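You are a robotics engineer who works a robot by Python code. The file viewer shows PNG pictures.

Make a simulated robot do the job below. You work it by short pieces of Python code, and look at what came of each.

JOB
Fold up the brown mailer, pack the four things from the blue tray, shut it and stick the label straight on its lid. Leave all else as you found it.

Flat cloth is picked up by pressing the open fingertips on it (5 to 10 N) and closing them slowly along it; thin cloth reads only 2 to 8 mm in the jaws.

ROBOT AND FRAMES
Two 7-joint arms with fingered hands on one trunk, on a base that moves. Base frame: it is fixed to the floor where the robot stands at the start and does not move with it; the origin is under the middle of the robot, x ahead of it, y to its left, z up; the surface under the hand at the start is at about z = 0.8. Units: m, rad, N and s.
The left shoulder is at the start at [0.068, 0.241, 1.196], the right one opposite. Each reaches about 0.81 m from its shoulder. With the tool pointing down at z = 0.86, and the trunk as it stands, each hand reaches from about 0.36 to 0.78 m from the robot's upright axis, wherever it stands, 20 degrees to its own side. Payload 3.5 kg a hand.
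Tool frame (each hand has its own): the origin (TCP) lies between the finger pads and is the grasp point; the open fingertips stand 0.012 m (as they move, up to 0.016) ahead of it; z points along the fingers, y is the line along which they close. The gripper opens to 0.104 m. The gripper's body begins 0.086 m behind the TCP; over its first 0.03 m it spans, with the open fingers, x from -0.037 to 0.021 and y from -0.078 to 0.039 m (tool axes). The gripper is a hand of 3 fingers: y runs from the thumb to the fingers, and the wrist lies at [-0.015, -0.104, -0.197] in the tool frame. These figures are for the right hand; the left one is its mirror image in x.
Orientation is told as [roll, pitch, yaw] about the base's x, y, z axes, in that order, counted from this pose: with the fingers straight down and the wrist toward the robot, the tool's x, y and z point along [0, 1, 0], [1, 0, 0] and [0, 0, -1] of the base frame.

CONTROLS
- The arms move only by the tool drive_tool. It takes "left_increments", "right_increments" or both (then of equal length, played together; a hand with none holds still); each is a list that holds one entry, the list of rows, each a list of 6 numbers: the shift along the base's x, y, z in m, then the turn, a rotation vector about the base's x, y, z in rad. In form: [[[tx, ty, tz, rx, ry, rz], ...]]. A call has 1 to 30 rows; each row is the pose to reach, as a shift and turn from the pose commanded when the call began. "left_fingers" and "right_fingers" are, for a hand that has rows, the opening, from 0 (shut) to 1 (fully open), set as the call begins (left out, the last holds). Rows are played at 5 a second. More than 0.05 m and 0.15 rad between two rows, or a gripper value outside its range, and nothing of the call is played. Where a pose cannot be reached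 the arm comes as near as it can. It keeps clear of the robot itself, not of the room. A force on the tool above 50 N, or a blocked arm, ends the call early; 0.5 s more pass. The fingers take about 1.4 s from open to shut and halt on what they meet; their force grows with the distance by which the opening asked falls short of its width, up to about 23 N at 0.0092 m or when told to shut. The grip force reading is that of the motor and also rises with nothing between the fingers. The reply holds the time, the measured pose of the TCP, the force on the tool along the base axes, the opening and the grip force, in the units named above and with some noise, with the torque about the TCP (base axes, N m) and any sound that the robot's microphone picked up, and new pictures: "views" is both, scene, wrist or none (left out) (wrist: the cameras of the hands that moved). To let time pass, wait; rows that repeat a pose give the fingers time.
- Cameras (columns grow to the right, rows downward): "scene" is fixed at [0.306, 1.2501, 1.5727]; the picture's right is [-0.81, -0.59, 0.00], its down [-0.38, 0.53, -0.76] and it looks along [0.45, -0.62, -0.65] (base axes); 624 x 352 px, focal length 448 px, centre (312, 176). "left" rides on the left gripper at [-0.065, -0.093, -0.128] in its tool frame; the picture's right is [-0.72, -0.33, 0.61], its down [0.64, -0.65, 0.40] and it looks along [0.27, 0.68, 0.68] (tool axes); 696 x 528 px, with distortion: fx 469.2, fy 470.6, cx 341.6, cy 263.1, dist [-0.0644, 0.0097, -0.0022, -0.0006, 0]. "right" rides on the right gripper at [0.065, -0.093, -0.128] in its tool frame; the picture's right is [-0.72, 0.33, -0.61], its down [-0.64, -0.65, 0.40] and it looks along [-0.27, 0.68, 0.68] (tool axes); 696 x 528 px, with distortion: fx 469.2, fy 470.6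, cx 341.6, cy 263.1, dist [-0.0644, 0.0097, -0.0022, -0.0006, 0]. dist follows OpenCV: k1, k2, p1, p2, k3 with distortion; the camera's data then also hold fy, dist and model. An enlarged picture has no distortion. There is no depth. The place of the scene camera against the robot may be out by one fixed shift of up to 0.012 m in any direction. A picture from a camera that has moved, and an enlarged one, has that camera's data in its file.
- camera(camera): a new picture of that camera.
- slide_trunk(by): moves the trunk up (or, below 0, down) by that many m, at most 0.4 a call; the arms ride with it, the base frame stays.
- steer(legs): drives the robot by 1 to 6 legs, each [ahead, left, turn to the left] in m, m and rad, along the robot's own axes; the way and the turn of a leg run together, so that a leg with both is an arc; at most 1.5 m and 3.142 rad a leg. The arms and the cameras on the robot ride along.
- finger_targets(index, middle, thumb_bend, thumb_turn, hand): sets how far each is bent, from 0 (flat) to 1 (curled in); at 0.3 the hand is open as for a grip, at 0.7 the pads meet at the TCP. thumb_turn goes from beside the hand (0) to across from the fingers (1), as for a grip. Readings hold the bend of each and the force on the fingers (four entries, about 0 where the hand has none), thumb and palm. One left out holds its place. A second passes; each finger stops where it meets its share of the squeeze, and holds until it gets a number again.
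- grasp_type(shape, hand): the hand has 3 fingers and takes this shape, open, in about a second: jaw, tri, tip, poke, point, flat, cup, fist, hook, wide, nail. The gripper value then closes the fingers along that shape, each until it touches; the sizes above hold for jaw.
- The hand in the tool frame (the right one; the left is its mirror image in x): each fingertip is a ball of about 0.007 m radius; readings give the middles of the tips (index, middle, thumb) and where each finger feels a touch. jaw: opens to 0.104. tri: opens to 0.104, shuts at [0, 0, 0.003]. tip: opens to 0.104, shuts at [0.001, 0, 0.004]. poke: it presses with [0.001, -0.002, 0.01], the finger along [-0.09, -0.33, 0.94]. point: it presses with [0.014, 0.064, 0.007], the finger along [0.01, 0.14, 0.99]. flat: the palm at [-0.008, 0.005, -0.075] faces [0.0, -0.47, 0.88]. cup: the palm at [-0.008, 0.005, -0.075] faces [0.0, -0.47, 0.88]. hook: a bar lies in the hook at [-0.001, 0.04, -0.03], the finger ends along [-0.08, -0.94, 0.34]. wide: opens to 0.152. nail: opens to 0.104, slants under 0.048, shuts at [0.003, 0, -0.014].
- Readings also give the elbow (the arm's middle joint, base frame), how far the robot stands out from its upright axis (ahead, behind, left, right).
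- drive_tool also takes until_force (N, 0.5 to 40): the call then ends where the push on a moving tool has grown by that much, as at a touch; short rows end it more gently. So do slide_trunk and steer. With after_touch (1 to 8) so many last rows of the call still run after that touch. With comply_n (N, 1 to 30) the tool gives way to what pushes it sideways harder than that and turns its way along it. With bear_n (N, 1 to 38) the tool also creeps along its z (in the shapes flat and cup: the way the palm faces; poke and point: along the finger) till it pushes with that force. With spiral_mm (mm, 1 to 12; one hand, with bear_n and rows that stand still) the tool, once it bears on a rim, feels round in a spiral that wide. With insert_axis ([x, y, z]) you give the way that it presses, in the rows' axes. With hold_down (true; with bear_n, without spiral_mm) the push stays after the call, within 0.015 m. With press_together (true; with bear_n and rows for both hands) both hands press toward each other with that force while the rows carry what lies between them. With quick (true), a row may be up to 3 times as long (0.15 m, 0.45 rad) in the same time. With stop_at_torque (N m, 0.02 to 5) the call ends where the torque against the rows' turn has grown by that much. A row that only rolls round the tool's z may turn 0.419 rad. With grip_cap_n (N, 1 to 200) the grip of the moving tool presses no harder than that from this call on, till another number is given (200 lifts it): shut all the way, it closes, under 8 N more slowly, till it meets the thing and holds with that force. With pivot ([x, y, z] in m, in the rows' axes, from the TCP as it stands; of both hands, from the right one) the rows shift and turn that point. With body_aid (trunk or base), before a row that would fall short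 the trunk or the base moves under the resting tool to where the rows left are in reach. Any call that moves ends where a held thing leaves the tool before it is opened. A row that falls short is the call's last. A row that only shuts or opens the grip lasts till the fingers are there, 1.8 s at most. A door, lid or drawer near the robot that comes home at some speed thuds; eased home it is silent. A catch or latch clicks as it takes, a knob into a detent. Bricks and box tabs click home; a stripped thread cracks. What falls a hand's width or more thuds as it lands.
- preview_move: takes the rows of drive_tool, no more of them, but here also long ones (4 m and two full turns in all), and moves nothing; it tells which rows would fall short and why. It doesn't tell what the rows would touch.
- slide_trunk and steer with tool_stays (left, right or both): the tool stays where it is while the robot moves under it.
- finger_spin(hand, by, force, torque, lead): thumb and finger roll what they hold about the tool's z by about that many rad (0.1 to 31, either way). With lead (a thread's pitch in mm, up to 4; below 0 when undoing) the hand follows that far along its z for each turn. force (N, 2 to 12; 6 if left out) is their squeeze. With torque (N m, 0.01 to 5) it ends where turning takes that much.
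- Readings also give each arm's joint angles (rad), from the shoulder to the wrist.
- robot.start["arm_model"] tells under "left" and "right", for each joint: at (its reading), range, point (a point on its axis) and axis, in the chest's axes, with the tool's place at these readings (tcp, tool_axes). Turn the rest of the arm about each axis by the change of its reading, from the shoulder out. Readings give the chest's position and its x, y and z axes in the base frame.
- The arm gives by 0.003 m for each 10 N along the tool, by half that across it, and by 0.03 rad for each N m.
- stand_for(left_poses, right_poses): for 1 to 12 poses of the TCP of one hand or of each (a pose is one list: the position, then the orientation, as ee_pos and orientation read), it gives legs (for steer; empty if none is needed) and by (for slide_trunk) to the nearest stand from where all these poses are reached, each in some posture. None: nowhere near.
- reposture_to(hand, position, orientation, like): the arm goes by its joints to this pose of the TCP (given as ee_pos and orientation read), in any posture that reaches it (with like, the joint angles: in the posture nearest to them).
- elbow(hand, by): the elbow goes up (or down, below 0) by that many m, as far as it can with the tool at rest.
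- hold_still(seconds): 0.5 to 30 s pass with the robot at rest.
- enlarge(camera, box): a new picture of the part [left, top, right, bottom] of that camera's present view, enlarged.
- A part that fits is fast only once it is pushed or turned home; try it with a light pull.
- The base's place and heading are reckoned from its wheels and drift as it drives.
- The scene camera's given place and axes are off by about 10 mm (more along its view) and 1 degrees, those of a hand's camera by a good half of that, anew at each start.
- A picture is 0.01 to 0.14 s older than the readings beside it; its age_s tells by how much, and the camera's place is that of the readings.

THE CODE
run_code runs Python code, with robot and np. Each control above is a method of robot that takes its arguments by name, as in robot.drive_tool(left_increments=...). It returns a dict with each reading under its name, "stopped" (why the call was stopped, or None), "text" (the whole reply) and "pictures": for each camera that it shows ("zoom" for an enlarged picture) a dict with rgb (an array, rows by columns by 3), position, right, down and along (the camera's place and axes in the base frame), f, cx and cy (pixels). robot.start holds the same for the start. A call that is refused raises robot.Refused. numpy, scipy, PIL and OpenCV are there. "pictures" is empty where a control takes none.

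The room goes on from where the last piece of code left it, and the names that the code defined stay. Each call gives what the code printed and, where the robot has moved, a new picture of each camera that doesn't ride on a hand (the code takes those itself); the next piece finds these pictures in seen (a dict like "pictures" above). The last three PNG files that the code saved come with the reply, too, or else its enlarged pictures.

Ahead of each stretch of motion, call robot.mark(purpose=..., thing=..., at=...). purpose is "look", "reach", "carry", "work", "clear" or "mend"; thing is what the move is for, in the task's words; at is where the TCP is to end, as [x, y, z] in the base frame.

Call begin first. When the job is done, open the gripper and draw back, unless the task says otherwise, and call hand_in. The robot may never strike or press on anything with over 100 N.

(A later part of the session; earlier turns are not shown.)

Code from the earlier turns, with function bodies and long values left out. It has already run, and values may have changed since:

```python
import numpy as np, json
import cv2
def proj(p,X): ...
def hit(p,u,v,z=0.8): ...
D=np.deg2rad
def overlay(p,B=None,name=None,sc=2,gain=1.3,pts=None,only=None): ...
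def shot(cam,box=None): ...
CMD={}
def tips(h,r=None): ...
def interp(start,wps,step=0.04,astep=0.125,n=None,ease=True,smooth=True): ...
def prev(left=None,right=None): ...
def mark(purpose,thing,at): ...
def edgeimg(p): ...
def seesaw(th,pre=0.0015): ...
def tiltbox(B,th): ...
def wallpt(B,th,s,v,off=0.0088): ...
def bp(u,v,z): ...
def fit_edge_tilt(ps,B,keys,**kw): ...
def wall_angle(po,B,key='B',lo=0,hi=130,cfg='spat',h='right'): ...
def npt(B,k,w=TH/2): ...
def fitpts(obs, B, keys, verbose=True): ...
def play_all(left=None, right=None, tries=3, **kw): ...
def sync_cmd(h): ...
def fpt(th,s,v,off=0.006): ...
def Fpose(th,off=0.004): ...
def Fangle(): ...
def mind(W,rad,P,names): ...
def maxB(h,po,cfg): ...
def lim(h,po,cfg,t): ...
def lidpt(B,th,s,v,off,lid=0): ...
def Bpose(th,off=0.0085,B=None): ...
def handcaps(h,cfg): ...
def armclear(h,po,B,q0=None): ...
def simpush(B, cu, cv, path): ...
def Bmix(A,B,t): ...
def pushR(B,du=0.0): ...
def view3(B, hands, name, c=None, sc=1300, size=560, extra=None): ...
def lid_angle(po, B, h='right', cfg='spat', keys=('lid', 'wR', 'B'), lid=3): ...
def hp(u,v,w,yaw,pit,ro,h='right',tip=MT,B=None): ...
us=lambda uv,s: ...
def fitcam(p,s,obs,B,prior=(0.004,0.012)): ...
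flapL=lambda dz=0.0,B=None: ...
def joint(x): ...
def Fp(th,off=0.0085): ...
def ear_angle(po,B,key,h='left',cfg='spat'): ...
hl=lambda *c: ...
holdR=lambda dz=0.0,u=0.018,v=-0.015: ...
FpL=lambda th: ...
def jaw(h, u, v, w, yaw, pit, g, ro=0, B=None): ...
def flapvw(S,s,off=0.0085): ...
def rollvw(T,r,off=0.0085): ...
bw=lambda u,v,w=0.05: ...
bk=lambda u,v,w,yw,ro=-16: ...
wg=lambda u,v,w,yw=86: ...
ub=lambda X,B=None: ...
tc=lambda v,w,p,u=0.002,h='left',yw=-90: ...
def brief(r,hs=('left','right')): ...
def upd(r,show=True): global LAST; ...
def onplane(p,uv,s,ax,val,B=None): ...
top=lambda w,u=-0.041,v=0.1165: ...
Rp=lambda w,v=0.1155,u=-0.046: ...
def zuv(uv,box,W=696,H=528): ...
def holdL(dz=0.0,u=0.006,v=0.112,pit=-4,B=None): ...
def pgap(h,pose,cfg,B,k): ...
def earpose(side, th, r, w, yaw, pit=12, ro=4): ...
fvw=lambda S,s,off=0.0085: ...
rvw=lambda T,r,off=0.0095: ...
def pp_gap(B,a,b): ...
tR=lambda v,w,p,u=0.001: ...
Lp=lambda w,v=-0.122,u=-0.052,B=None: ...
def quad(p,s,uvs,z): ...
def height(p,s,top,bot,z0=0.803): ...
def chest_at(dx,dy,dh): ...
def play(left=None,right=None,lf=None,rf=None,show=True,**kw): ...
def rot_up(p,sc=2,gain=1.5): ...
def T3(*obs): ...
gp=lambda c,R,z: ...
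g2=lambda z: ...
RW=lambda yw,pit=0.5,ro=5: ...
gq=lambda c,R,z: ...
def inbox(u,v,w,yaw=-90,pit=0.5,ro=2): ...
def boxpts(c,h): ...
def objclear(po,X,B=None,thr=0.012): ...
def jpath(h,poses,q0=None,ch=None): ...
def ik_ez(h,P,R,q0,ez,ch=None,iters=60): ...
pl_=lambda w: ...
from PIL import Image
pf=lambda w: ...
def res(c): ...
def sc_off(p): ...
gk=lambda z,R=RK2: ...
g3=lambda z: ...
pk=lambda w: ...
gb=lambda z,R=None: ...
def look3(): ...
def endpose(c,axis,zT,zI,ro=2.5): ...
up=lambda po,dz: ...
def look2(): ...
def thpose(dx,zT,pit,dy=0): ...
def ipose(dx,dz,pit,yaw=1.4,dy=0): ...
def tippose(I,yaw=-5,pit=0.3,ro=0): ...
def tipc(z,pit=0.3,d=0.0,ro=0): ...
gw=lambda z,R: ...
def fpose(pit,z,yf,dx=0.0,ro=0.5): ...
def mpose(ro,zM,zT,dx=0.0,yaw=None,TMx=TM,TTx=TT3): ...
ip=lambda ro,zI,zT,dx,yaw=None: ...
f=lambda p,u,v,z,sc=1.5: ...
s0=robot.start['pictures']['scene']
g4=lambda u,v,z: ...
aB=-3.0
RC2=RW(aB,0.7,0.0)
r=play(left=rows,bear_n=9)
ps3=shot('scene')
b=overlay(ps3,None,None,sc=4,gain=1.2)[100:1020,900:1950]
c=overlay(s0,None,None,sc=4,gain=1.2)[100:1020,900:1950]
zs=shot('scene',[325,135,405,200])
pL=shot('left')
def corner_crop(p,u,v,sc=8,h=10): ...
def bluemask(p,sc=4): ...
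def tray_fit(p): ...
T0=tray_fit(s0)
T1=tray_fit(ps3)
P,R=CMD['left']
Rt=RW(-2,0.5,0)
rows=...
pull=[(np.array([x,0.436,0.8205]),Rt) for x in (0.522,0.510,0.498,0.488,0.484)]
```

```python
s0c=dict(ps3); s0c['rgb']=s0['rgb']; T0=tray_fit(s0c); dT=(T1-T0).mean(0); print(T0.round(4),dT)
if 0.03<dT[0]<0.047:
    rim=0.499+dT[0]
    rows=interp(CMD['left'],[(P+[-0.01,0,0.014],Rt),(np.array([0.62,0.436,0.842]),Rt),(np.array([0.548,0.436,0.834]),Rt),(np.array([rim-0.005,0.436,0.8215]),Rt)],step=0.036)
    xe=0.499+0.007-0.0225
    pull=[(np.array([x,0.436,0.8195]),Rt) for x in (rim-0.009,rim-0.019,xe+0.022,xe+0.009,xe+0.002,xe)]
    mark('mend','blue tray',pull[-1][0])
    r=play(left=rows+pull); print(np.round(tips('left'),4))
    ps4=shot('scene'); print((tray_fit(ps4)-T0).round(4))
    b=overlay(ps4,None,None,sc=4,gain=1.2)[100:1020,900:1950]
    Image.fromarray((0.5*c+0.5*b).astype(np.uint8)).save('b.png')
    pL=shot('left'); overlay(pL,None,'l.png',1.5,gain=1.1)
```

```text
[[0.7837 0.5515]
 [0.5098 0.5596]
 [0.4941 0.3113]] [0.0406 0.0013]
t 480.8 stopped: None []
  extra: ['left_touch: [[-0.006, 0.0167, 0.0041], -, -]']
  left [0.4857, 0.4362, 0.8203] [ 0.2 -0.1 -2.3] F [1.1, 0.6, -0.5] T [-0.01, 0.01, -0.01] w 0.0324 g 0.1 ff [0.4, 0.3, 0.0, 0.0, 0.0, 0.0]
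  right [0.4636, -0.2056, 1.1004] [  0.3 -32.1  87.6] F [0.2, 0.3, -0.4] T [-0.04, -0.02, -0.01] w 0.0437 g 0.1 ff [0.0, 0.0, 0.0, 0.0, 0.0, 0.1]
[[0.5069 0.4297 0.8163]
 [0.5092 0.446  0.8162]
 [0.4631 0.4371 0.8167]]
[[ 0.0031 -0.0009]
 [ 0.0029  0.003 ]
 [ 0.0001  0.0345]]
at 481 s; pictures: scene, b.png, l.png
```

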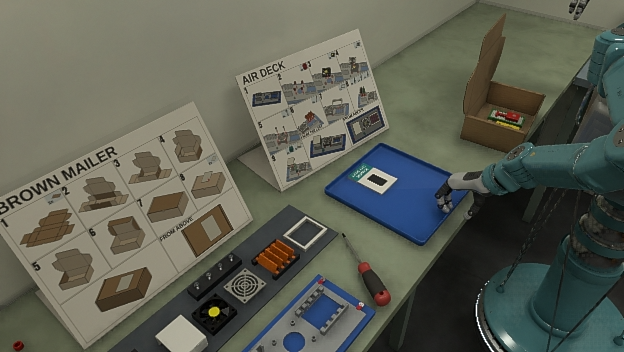

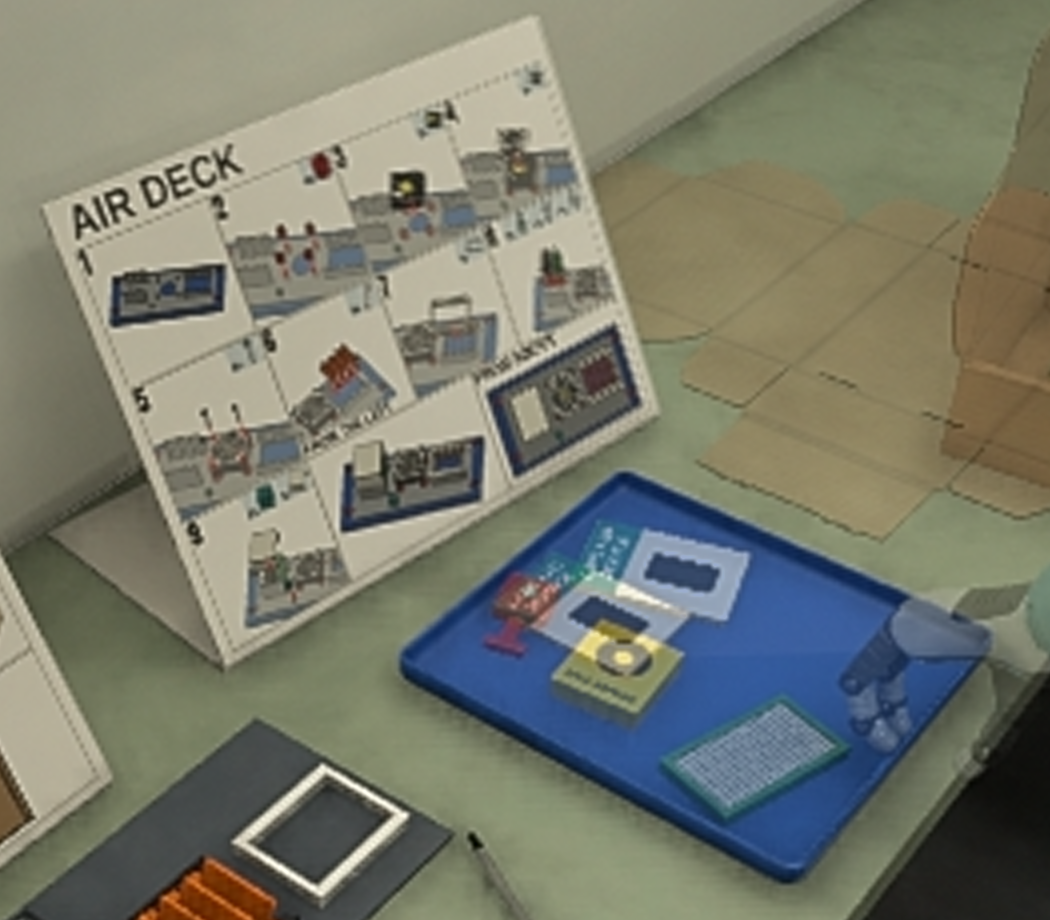

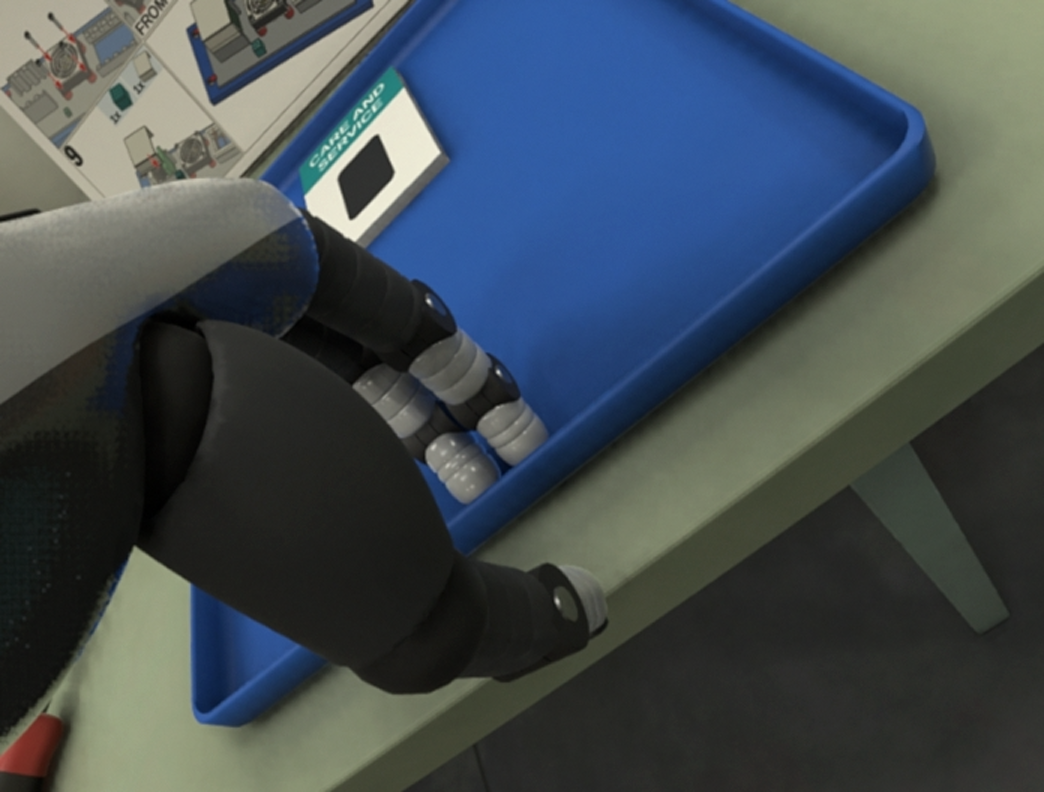

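```python
zs=shot('scene',[340,145,420,205]); overlay(zs,None,'z.png',1.5)
print('left NR',f(pL,446,153,0.8098),'FR',f(pL,396,68,0.8098),'FL',f(pL,299,181,0.8098))
P,R=CMD['left']
rows=interp(CMD['left'],[(P+[0.006,0,0.012],Rt),(np.array([0.56,0.437,0.846]),RW(-2.5,3,0)),(np.array([0.655,0.439,0.846]),RW(-3,6,0))],step=0.04)
mark('reach','booklet',[0.675,0.44,0.825])
r=play(left=rows,lf=0.5,show=False)
r=upd(robot.grasp_type(shape='nail',hand='left')); print(r['left_fingertips'],r['left_bend'])
pL=shot('left'); overlay(pL,None,'l.png',1.5,gain=1.1)
```

```text
left NR [0.654  0.4049 0.8098] FR [0.7541 0.4    0.8098] FL [0.753  0.4757 0.8098]
t 483.2 stopped: None []
  left [0.6552, 0.4404, 0.8462] [ 0.2 -5.8 -3.4] F [-0.1, 0.8, 0.2] T [0.01, -0.01, 0.04] w 0.0984 g 0.1 ff [0.1, 0.0, 0.0, 0.0, 0.1, 0.1]
  right [0.4635, -0.2056, 1.1004] [  0.3 -32.1  87.6] F [-0.1, -0.3, -0.1] T [0.01, 0.01, 0.02] w 0.0437 g 0.1 ff [0.1, 0.0, 0.0, 0.0, 0.0, 0.1]
[[-0.0003, 0.0587, 0.0016], [0.009, -0.0044, -0.0418], [-0.0005, -0.06, 0.0014]] [0.3, 0.9, 0.34, 0.97]
at 483 s; pictures: scene, z.png, l.png
```

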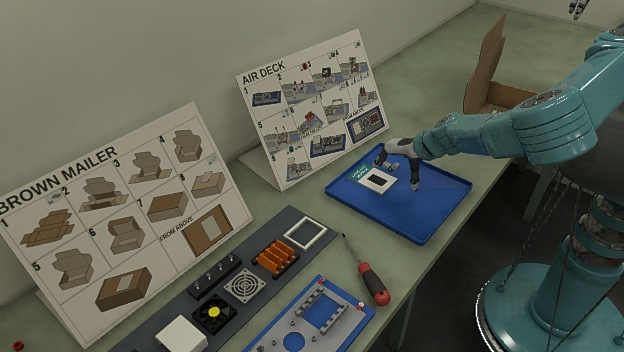

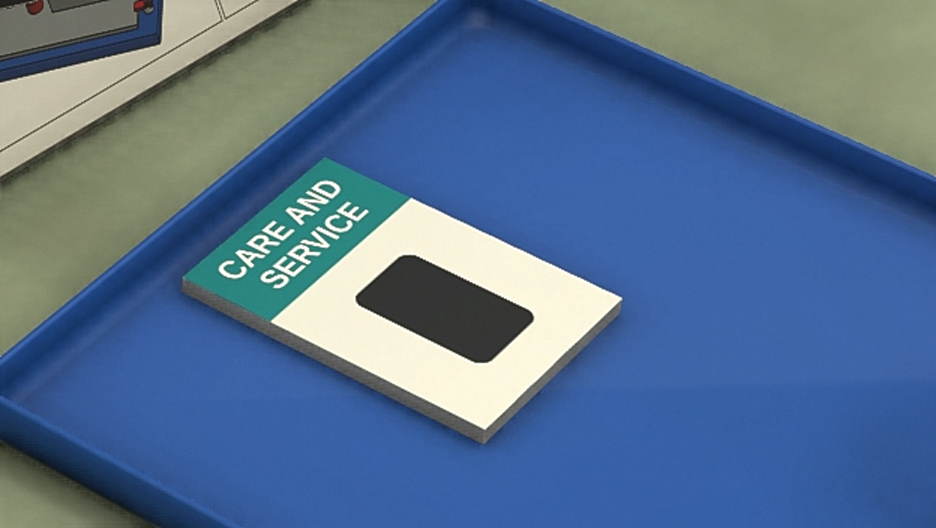

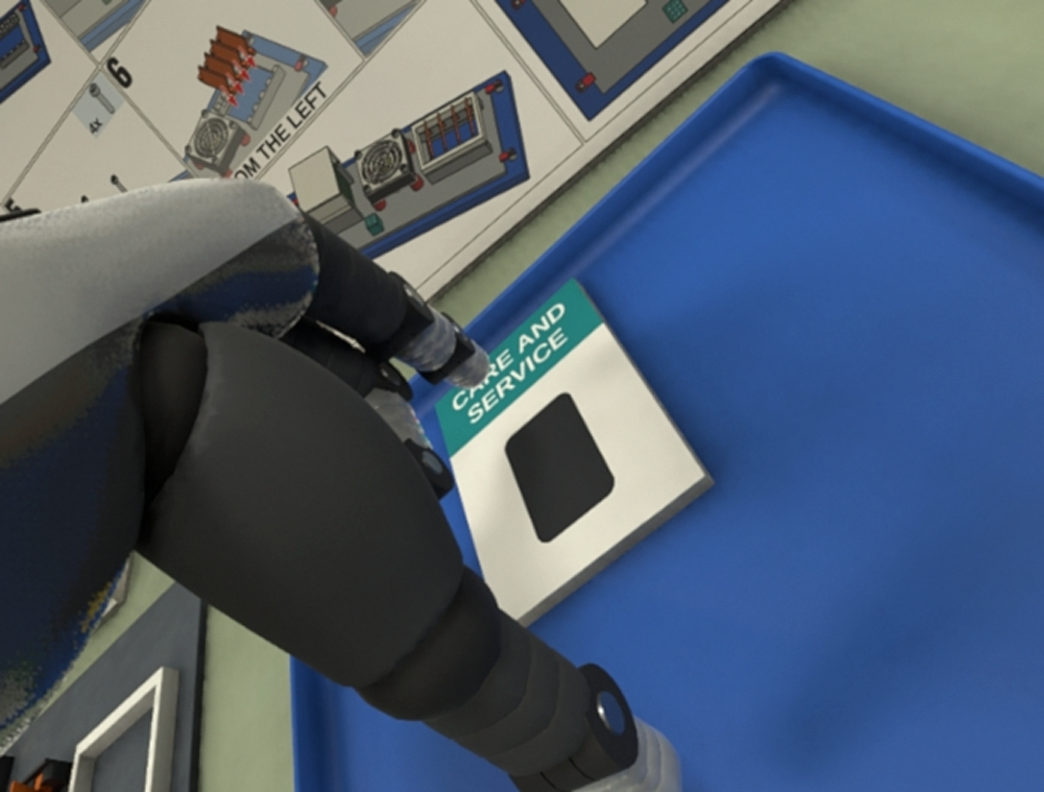

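```python
zo=sc_off(zs)
print('scene NL',f(zo,485,429,0.8098),'NR',f(zo,622,298,0.8098),'FL',f(zo,183,278,0.8098),'FR',f(zo,324,157,0.8098))
print('left NR',f(pL,706,474,0.8098),'edge',f(pL,522,615,0.8098),'FR',f(pL,574,279,0.8098))
RN=RW(-3,7,0)
rows=[(np.array([0.661,0.440,0.840]),RN),(np.array([0.666,0.440,0.832]),RN),(np.array([0.668,0.440,0.827]),RN)]
r=play(left=rows,lf=0.42); print(r['left_fingertips'],r['left_bend']); print(np.round(tips('left'),4))
zs=shot('scene',[355,150,415,200]); overlay(zs,None,'z.png',1.5); pL=shot('left'); overlay(pL,None,'l.png',1.5,gain=1.1)
```

```text
scene NL [0.6622 0.4779 0.8098] NR [0.6584 0.404  0.8098] FL [0.7676 0.4735 0.8098] FR [0.7643 0.3994 0.8098]
left NR [0.6586 0.4061 0.8098] edge [0.6622 0.471  0.8098] FR [0.7611 0.4009 0.8098]
t 484.3 stopped: None []
  left [0.6682, 0.4411, 0.8256] [ 0.1 -6.4 -3.2] F [-0.4, 1.2, -0.2] T [0.03, 0.02, -0.01] w 0.0499 g 0.0 ff [0.1, 0.0, 0.0, 0.0, 0.1, 0.0]
  right [0.4635, -0.2056, 1.1004] [  0.2 -32.1  87.6] F [-0.4, 0.4, -0.7] T [-0.04, 0.02, -0.01] w 0.0437 g 0.0 ff [0.1, 0.1, 0.0, 0.1, 0.0, 0.0]
[[-0.0009, 0.0308, -0.0118], [0.0085, -0.0044, -0.0461], [0.0005, -0.031, -0.0136]] [0.59, 0.93, 0.39, 1.0]
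[[0.6974 0.4385 0.8407]
 [0.6592 0.45   0.8709]
 [0.636  0.4434 0.8357]]
at 484 s; pictures: scene, z.png, l.png
```

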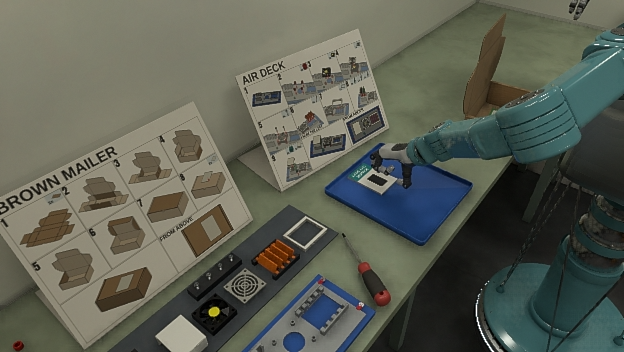

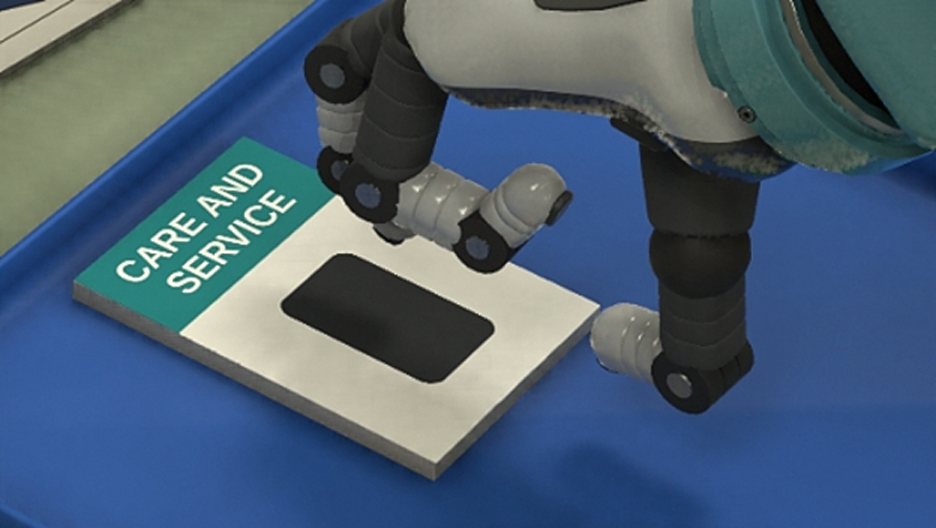

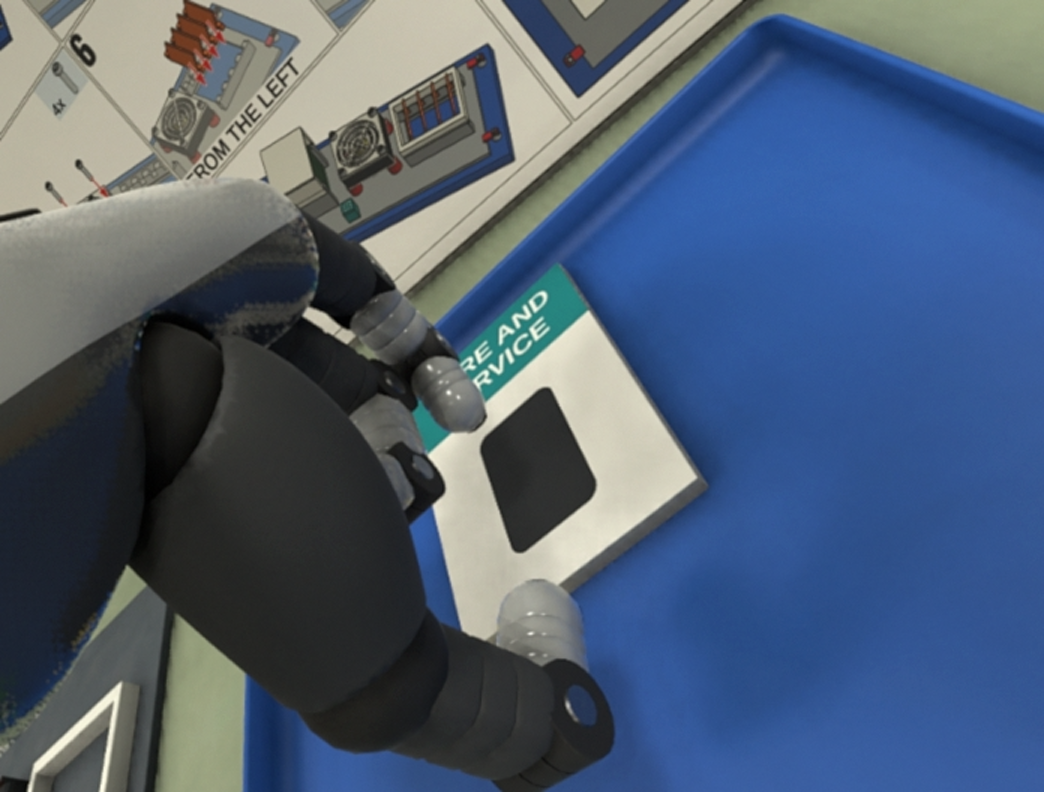

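```python
T=tips('left'); pr=shot('right'); uv=proj(pr,T[2])[0]; print(uv)
u,v=int(uv[0]),int(uv[1])
zr=shot('right',[u-35,v-30,u+45,v+30]); overlay(zr,None,'r.png',1.5,gain=1.6,pts=[T[2],T[0]])
zl=shot('left',[300,360,440,470]); overlay(zl,None,'l.png',1.5,gain=1.4,pts=[T[2]])
zl2=shot('left',[260,220,350,300]); overlay(zl2,None,'z.png',1.2,gain=1.4,pts=[T[0]])
```

```text
[288.4081 304.0156]
at 484 s; pictures: r.png, l.png, z.png
```

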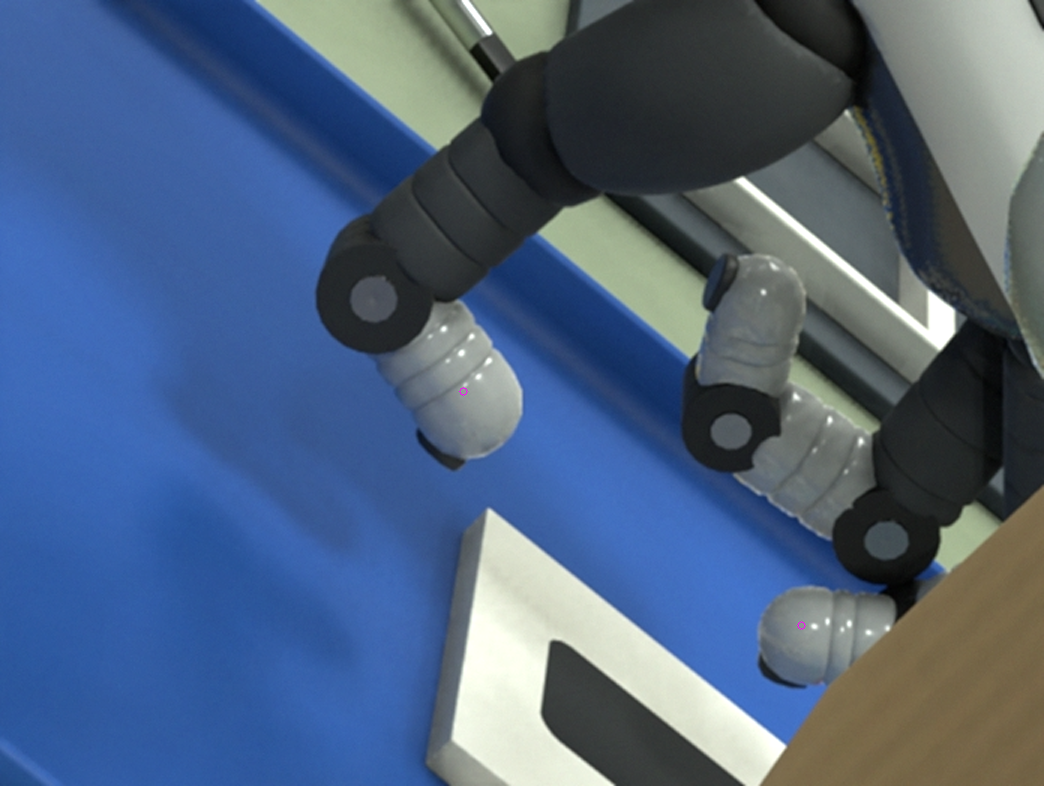

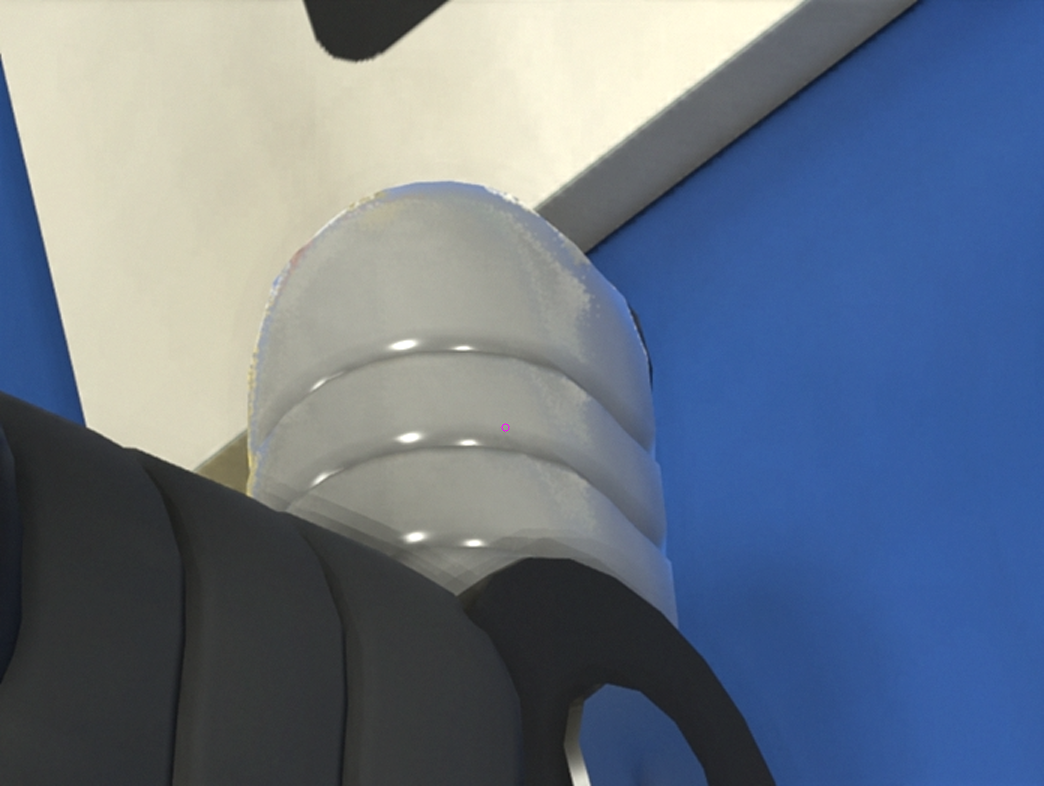

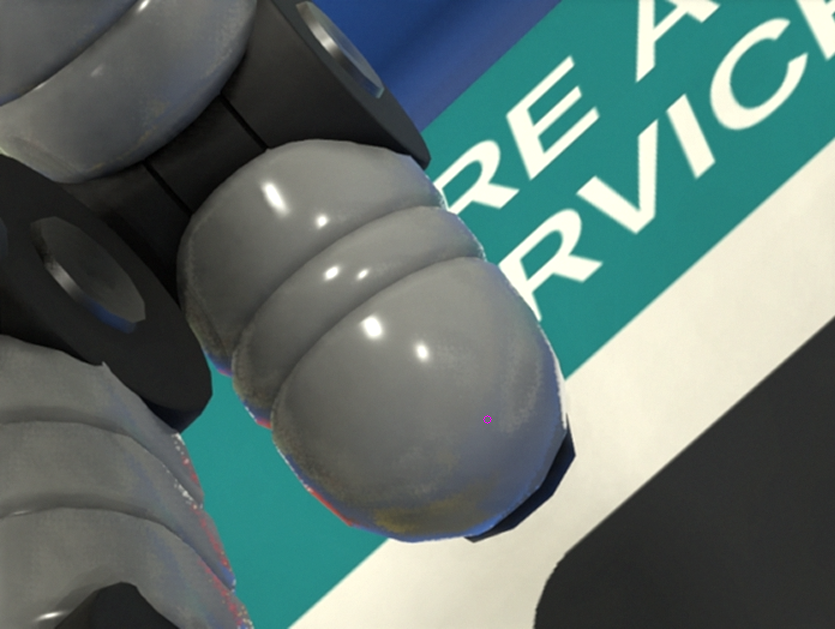

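```python
mark('reach','booklet',[0.70,0.439,0.8125])
r=upd(robot.grasp_type(shape='wide',hand='left'),False); print(r['left_fingertips'])
sync_cmd('left')
aB=-2.8; eb=np.array([np.cos(D(aB)),np.sin(D(aB))])
far=np.array([0.7650,0.4375])
cB=far+eb*(0.0035-0.0648)
RD=RW(aB,0.0,1.0)
rows=[gw(0.829,RW(aB,5,0.5)),gw(0.829,RW(aB,2,1)),gw(0.826,RD),gw(0.8235,RD)]
rows[0]=(np.array([0.678,0.440,0.828]),rows[0][1]); rows[1]=(rows[1][0]-[0.005,0,0],rows[1][1])
r=play(left=rows,lf=0.76,grip_cap_n=200); print(r['left_fingertips']); print(np.round(tips('left'),4))
zs=shot('scene',[340,145,420,205]); overlay(zs,None,'z.png',1.5); pL=shot('left'); zl=shot('left',[270,180,400,290]); overlay(zl,None,'l.png',1.5,gain=1.2)
```

```text
[[-0.0049, 0.0802, -0.0127], [0.0105, 0.0772, -0.0107], [0.0012, -0.0804, -0.0122]]
t 486.7 stopped: None []
  left [0.7037, 0.4375, 0.8229] [ 1.  -0.1 -2.8] F [0.1, 0.5, -0.3] T [-0.02, 0.01, 0.0] w 0.1197 g 0.1 ff [0.1, 0.1, 0.0, 0.0, 0.1, 0.0]
  right [0.4635, -0.2057, 1.1004] [  0.3 -32.1  87.6] F [0.1, 0.1, -0.3] T [0.03, 0.03, 0.02] w 0.0437 g 0.1 ff [0.0, 0.0, 0.0, 0.1, 0.0, 0.0]
[[-0.0065, 0.0639, -0.0005], [0.0109, 0.0641, 0.0012], [-0.0006, -0.0675, -0.0019]]
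[[0.7672 0.4279 0.8234]
 [0.7683 0.4453 0.8219]
 [0.6362 0.4401 0.8247]]
at 487 s; pictures: scene, z.png, l.png
```

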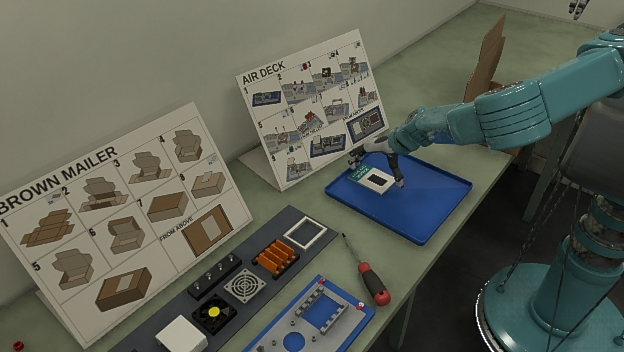

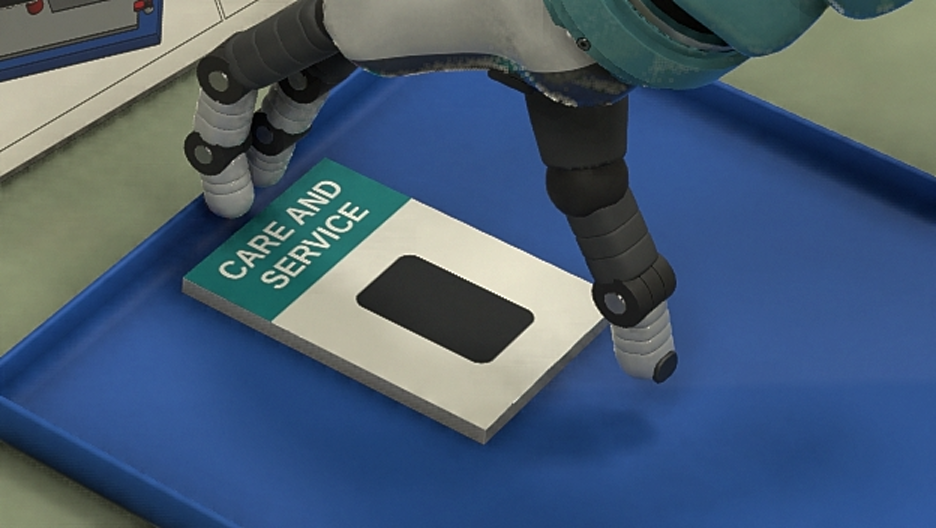

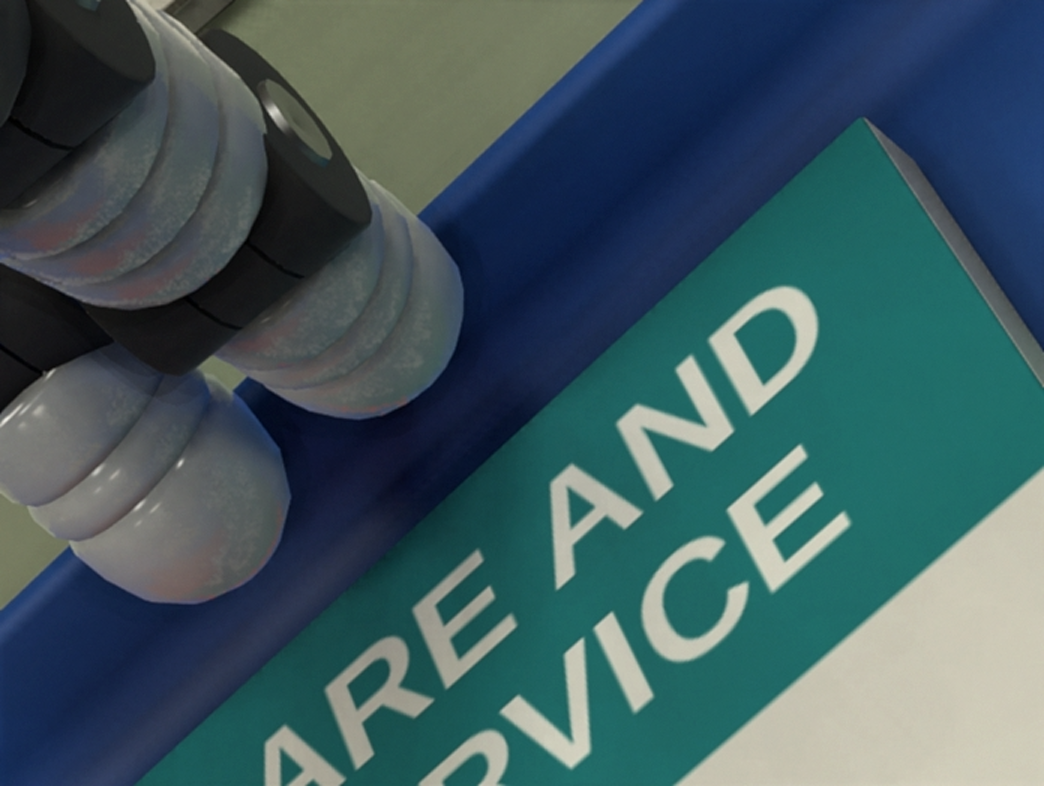

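```python
print('far edge',f(zl,862,118,0.8098),f(zl,400,540,0.8098),f(zl,140,783,0.8098))
print('rim outer',f(zl,640,0,0.8150),f(zl,420,215,0.8150),f(zl,0,605,0.8150))
xe=np.interp(0.4365,[f(zl,400,540,0.8098)[1],f(zl,140,783,0.8098)[1]],[f(zl,400,540,0.8098)[0],f(zl,140,783,0.8098)[0]]); print(xe)
```

```text
far edge [0.7654 0.4022 0.8098] [0.7679 0.4424 0.8098] [0.769  0.4673 0.8098]
rim outer [0.7827 0.4079 0.815 ] [0.7835 0.4281 0.815 ] [0.7868 0.4692 0.815 ]
0.7679
at 487 s; pictures: none, as the robot has not moved
```

```python
P,R=CMD['left']; RD=RW(aB,0.0,0.0)
P0=np.array([P[0]+0.0022,P[1],0.8175])
mark('work','booklet',P0+[-0.008,0,-0.005])
r=play(left=[(P0+[0,0,0.002],RD),(P0,RD)],show=False)
e3=np.r_[eb,0]
r=play(left=[(P0-e3*d,RD) for d in (0,0,0.002,0.007,0.012,0.015,0.015)],bear_n=3); print(np.round(tips('left'),4),r['left_fingertips']); sync_cmd('left')
zl=shot('left',[270,180,400,290]); overlay(zl,None,'l.png',1.5,gain=1.2); zs=shot('scene',[340,145,420,205]); overlay(zs,None,'z.png',1.5)
```

```text
t 489.4 stopped: None []
  extra: ['left_touch: [[-0.0057, 0.0629, 0.0051], [0.0111, 0.0629, 0.0067], -]']
  left [0.6921, 0.4412, 0.814] [ 0.3 -0.4 -2.8] F [0.6, 0.3, 2.5] T [0.0, -0.15, 0.05] w 0.1153 g 0.0 ff [0.6, 2.0, 0.0, 0.0, 0.0, 0.0]
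  right [0.4634, -0.2058, 1.1003] [  0.3 -32.1  87.6] F [0.3, -1.0, 0.1] T [0.01, 0.01, -0.01] w 0.0437 g 0.0 ff [0.0, 0.0, 0.0, 0.0, 0.0, 0.0]
[[0.7563 0.4328 0.8159]
 [0.7588 0.4493 0.8131]
 [0.6262 0.4439 0.8144]] [[-0.0052, 0.0645, -0.0015], [0.0113, 0.0662, 0.0014], [-0.0005, -0.0659, -0.0009]]
at 489 s; pictures: scene, l.png, z.png
```

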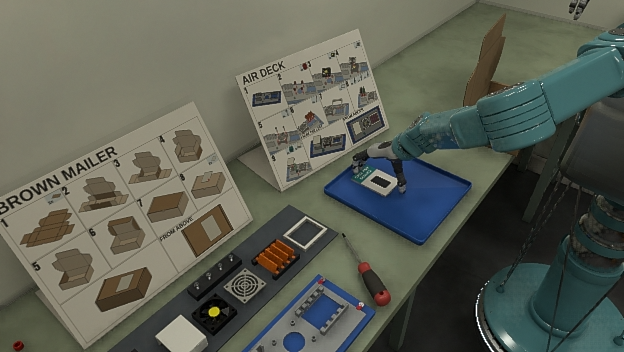

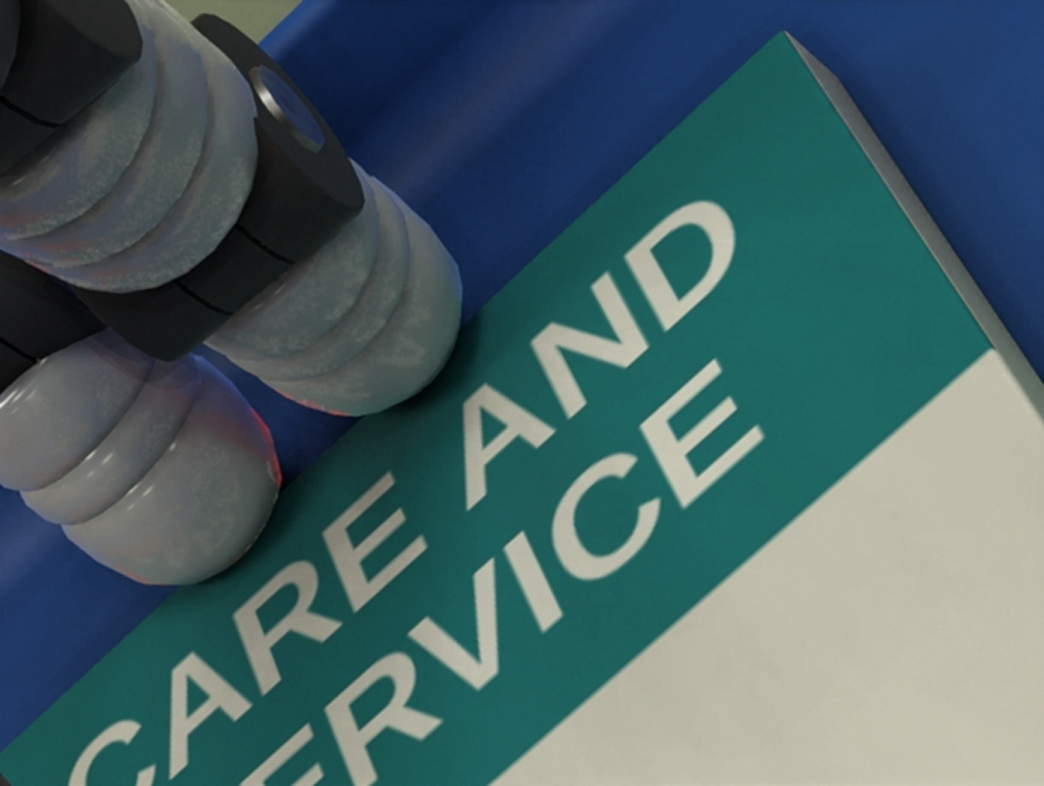

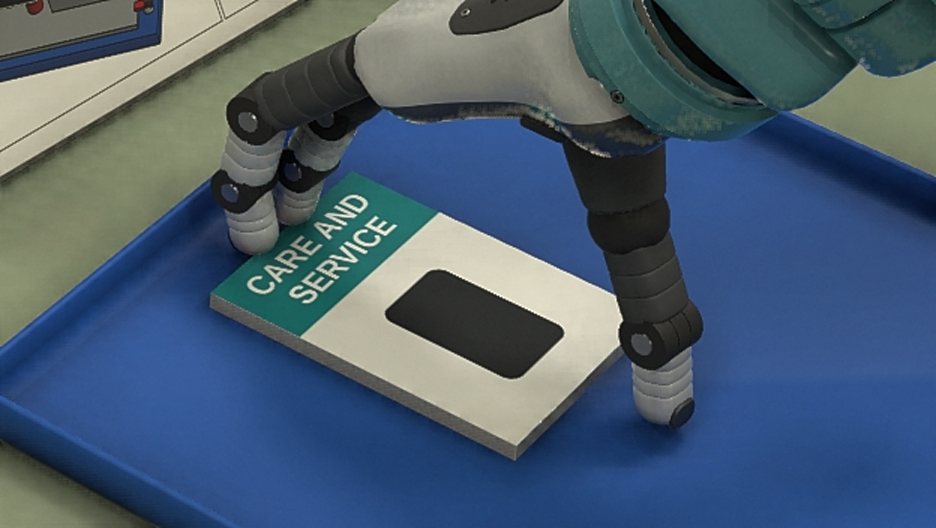

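```python
A_,B_=f(zl,783,32,0.8098),f(zl,0,748,0.8098); print(A_,B_)
aB=np.degrees(np.arctan2(-(B_[0]-A_[0]),B_[1]-A_[1])); eb=np.array([np.cos(D(aB)),np.sin(D(aB))]); print(aB)
cB=A_[:2]+np.array([-eb[1],eb[0]])*0.0365-eb*0.053; print(cB)
P,R=CMD['left']; R4=RW(aB,0.6,2.5)
r=play(left=[(P+[0.002,0,0.003],RW(aB,0.3,1)),gw(0.8155,R4),gw(0.8125,R4)],show=False)
r=play(left=[gw(0.8115,R4)]*4,bear_n=16); print(np.round(tips('left'),4),r['left_fingertips']); sync_cmd('left')
zl=shot('left',[270,180,400,290]); overlay(zl,None,'l.png',1.5,gain=1.2); zs=shot('scene',[340,145,420,205]); overlay(zs,None,'z.png',1.5)
```

```text
[0.7541 0.4022 0.8098] [0.7582 0.471  0.8098]
-3.4103953924533577
[0.7034 0.4418]
t 491.6 stopped: None [('left_mean force', [-2.93, 0.53, 15.95]), ('right_mean force', [0.11, 0.14, 0.04])]
  extra: ['left_touch: [-, [0.0071, 0.0681, 0.0066], [-0.0024, -0.0717, 0.0039]]']
  left [0.7039, 0.44, 0.8087] [ 2.2 -1.2 -2.9] F [-3.7, 0.5, 15.8] T [0.08, 0.14, 0.08] w 0.1188 g 7.5 ff [0.0, 7.2, 0.1, 0.1, 9.4, 0.0]
  right [0.4612, -0.2069, 1.1001] [  0.2 -32.1  87.6] F [-0.2, 0.0, 0.1] T [-0.01, 0.01, 0.0] w 0.0437 g 0.0 ff [0.1, 0.0, 0.0, 0.0, 0.0, 0.0]
[[0.7658 0.43   0.8111]
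 [0.7695 0.4482 0.8105]
 [0.6375 0.4428 0.8089]] [[-0.0068, 0.0624, -0.0013], [0.0115, 0.0651, 0.0], [-0.0005, -0.0664, -0.0016]]
at 492 s; pictures: scene, l.png, z.png
```

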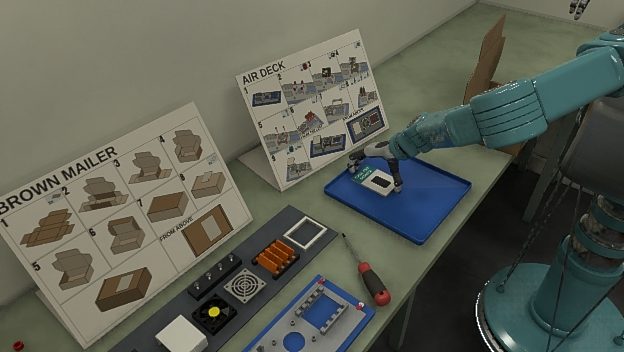

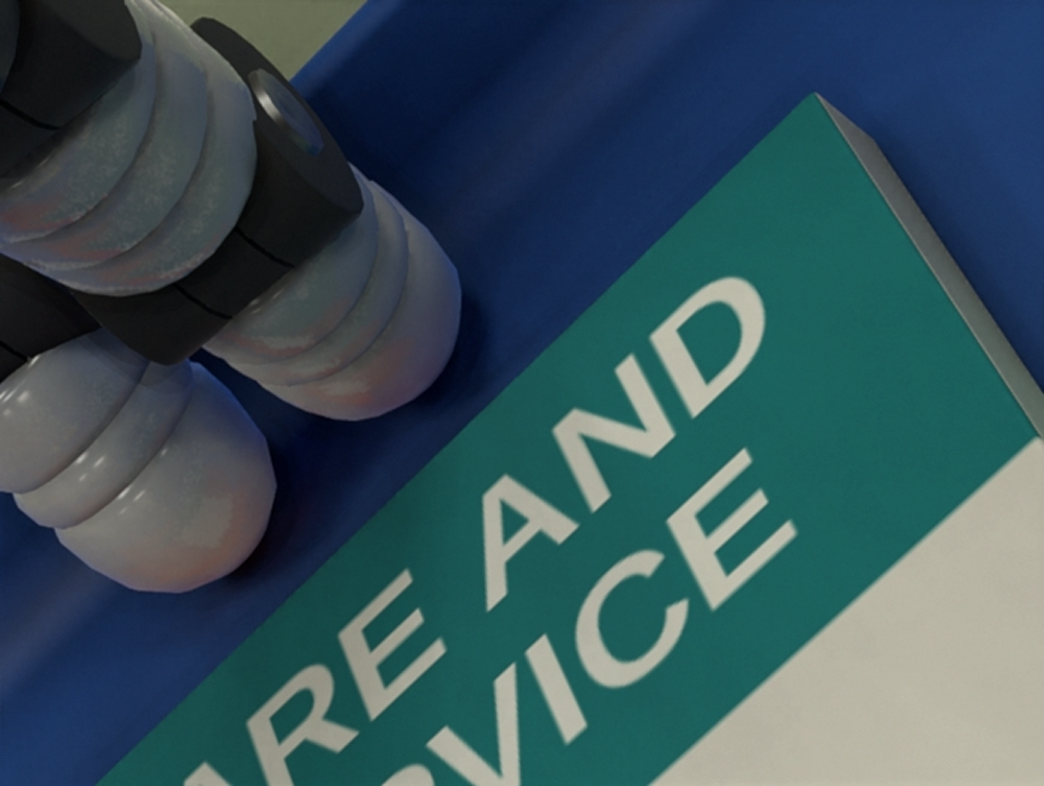

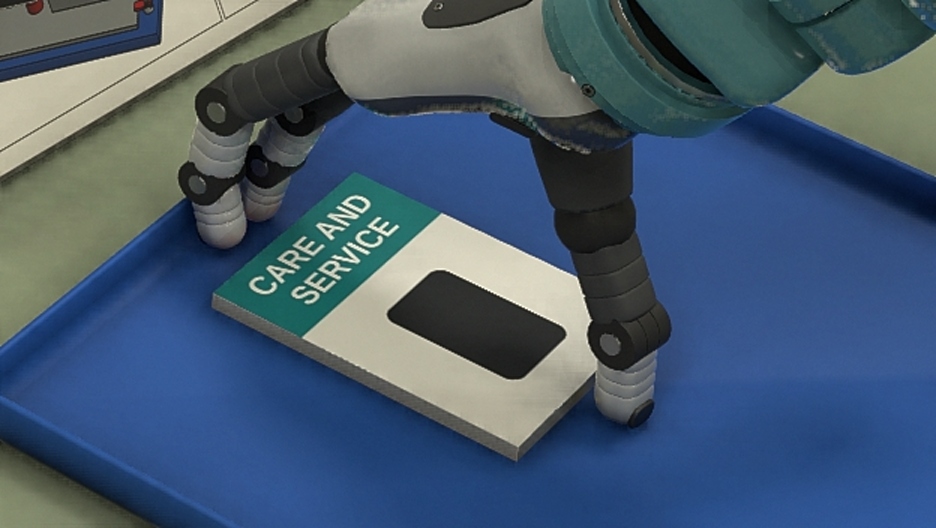

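```python
P,R=CMD['left']; R4=RW(aB,0.8,3.0)
r=play(left=[(P+[0,0,0.0015],R4)]*6,lf=0.42,bear_n=12,grip_cap_n=200); print(np.round(tips('left'),4),r['left_fingertips']); sync_cmd('left')
pL=shot('left'); overlay(pL,None,'l.png',1.5,gain=1.1); zs=shot('scene',[340,145,420,205]); overlay(zs,None,'z.png',1.5)
zr=shot('right',[260,280,350,350]); overlay(zr,None,'r.png',1.5,gain=1.4)
```

```text
t 493.1 stopped: None [('left_mean force', [-0.68, -0.04, 14.32]), ('right_mean force', [0.23, -0.09, 0.07])]
  extra: ['left_touch: [[-0.0067, 0.0524, 0.0043], [0.009, 0.056, 0.0071], [0.0007, -0.0521, 0.0031]]']
  left [0.7043, 0.4396, 0.8133] [ 3.2 -0.6 -3.7] F [0.2, -0.3, 12.2] T [0.06, -0.07, 0.01] w 0.0955 g 23.0 ff [12.5, 7.8, 0.0, 0.0, 18.5, 0.0]
  right [0.4616, -0.2069, 1.1002] [  0.2 -32.1  87.6] F [-0.3, -0.2, -0.5] T [0.02, 0.01, -0.01] w 0.0437 g 0.0 ff [0.1, 0.1, 0.1, 0.0, 0.1, 0.0]
[[0.7611 0.43   0.8105]
 [0.7627 0.447  0.8126]
 [0.6475 0.4445 0.8106]] [[-0.0061, 0.0573, 0.0031], [0.011, 0.0578, 0.002], [0.0011, -0.057, 0.0021]]
at 493 s; pictures: scene, l.png, z.png, r.png
```

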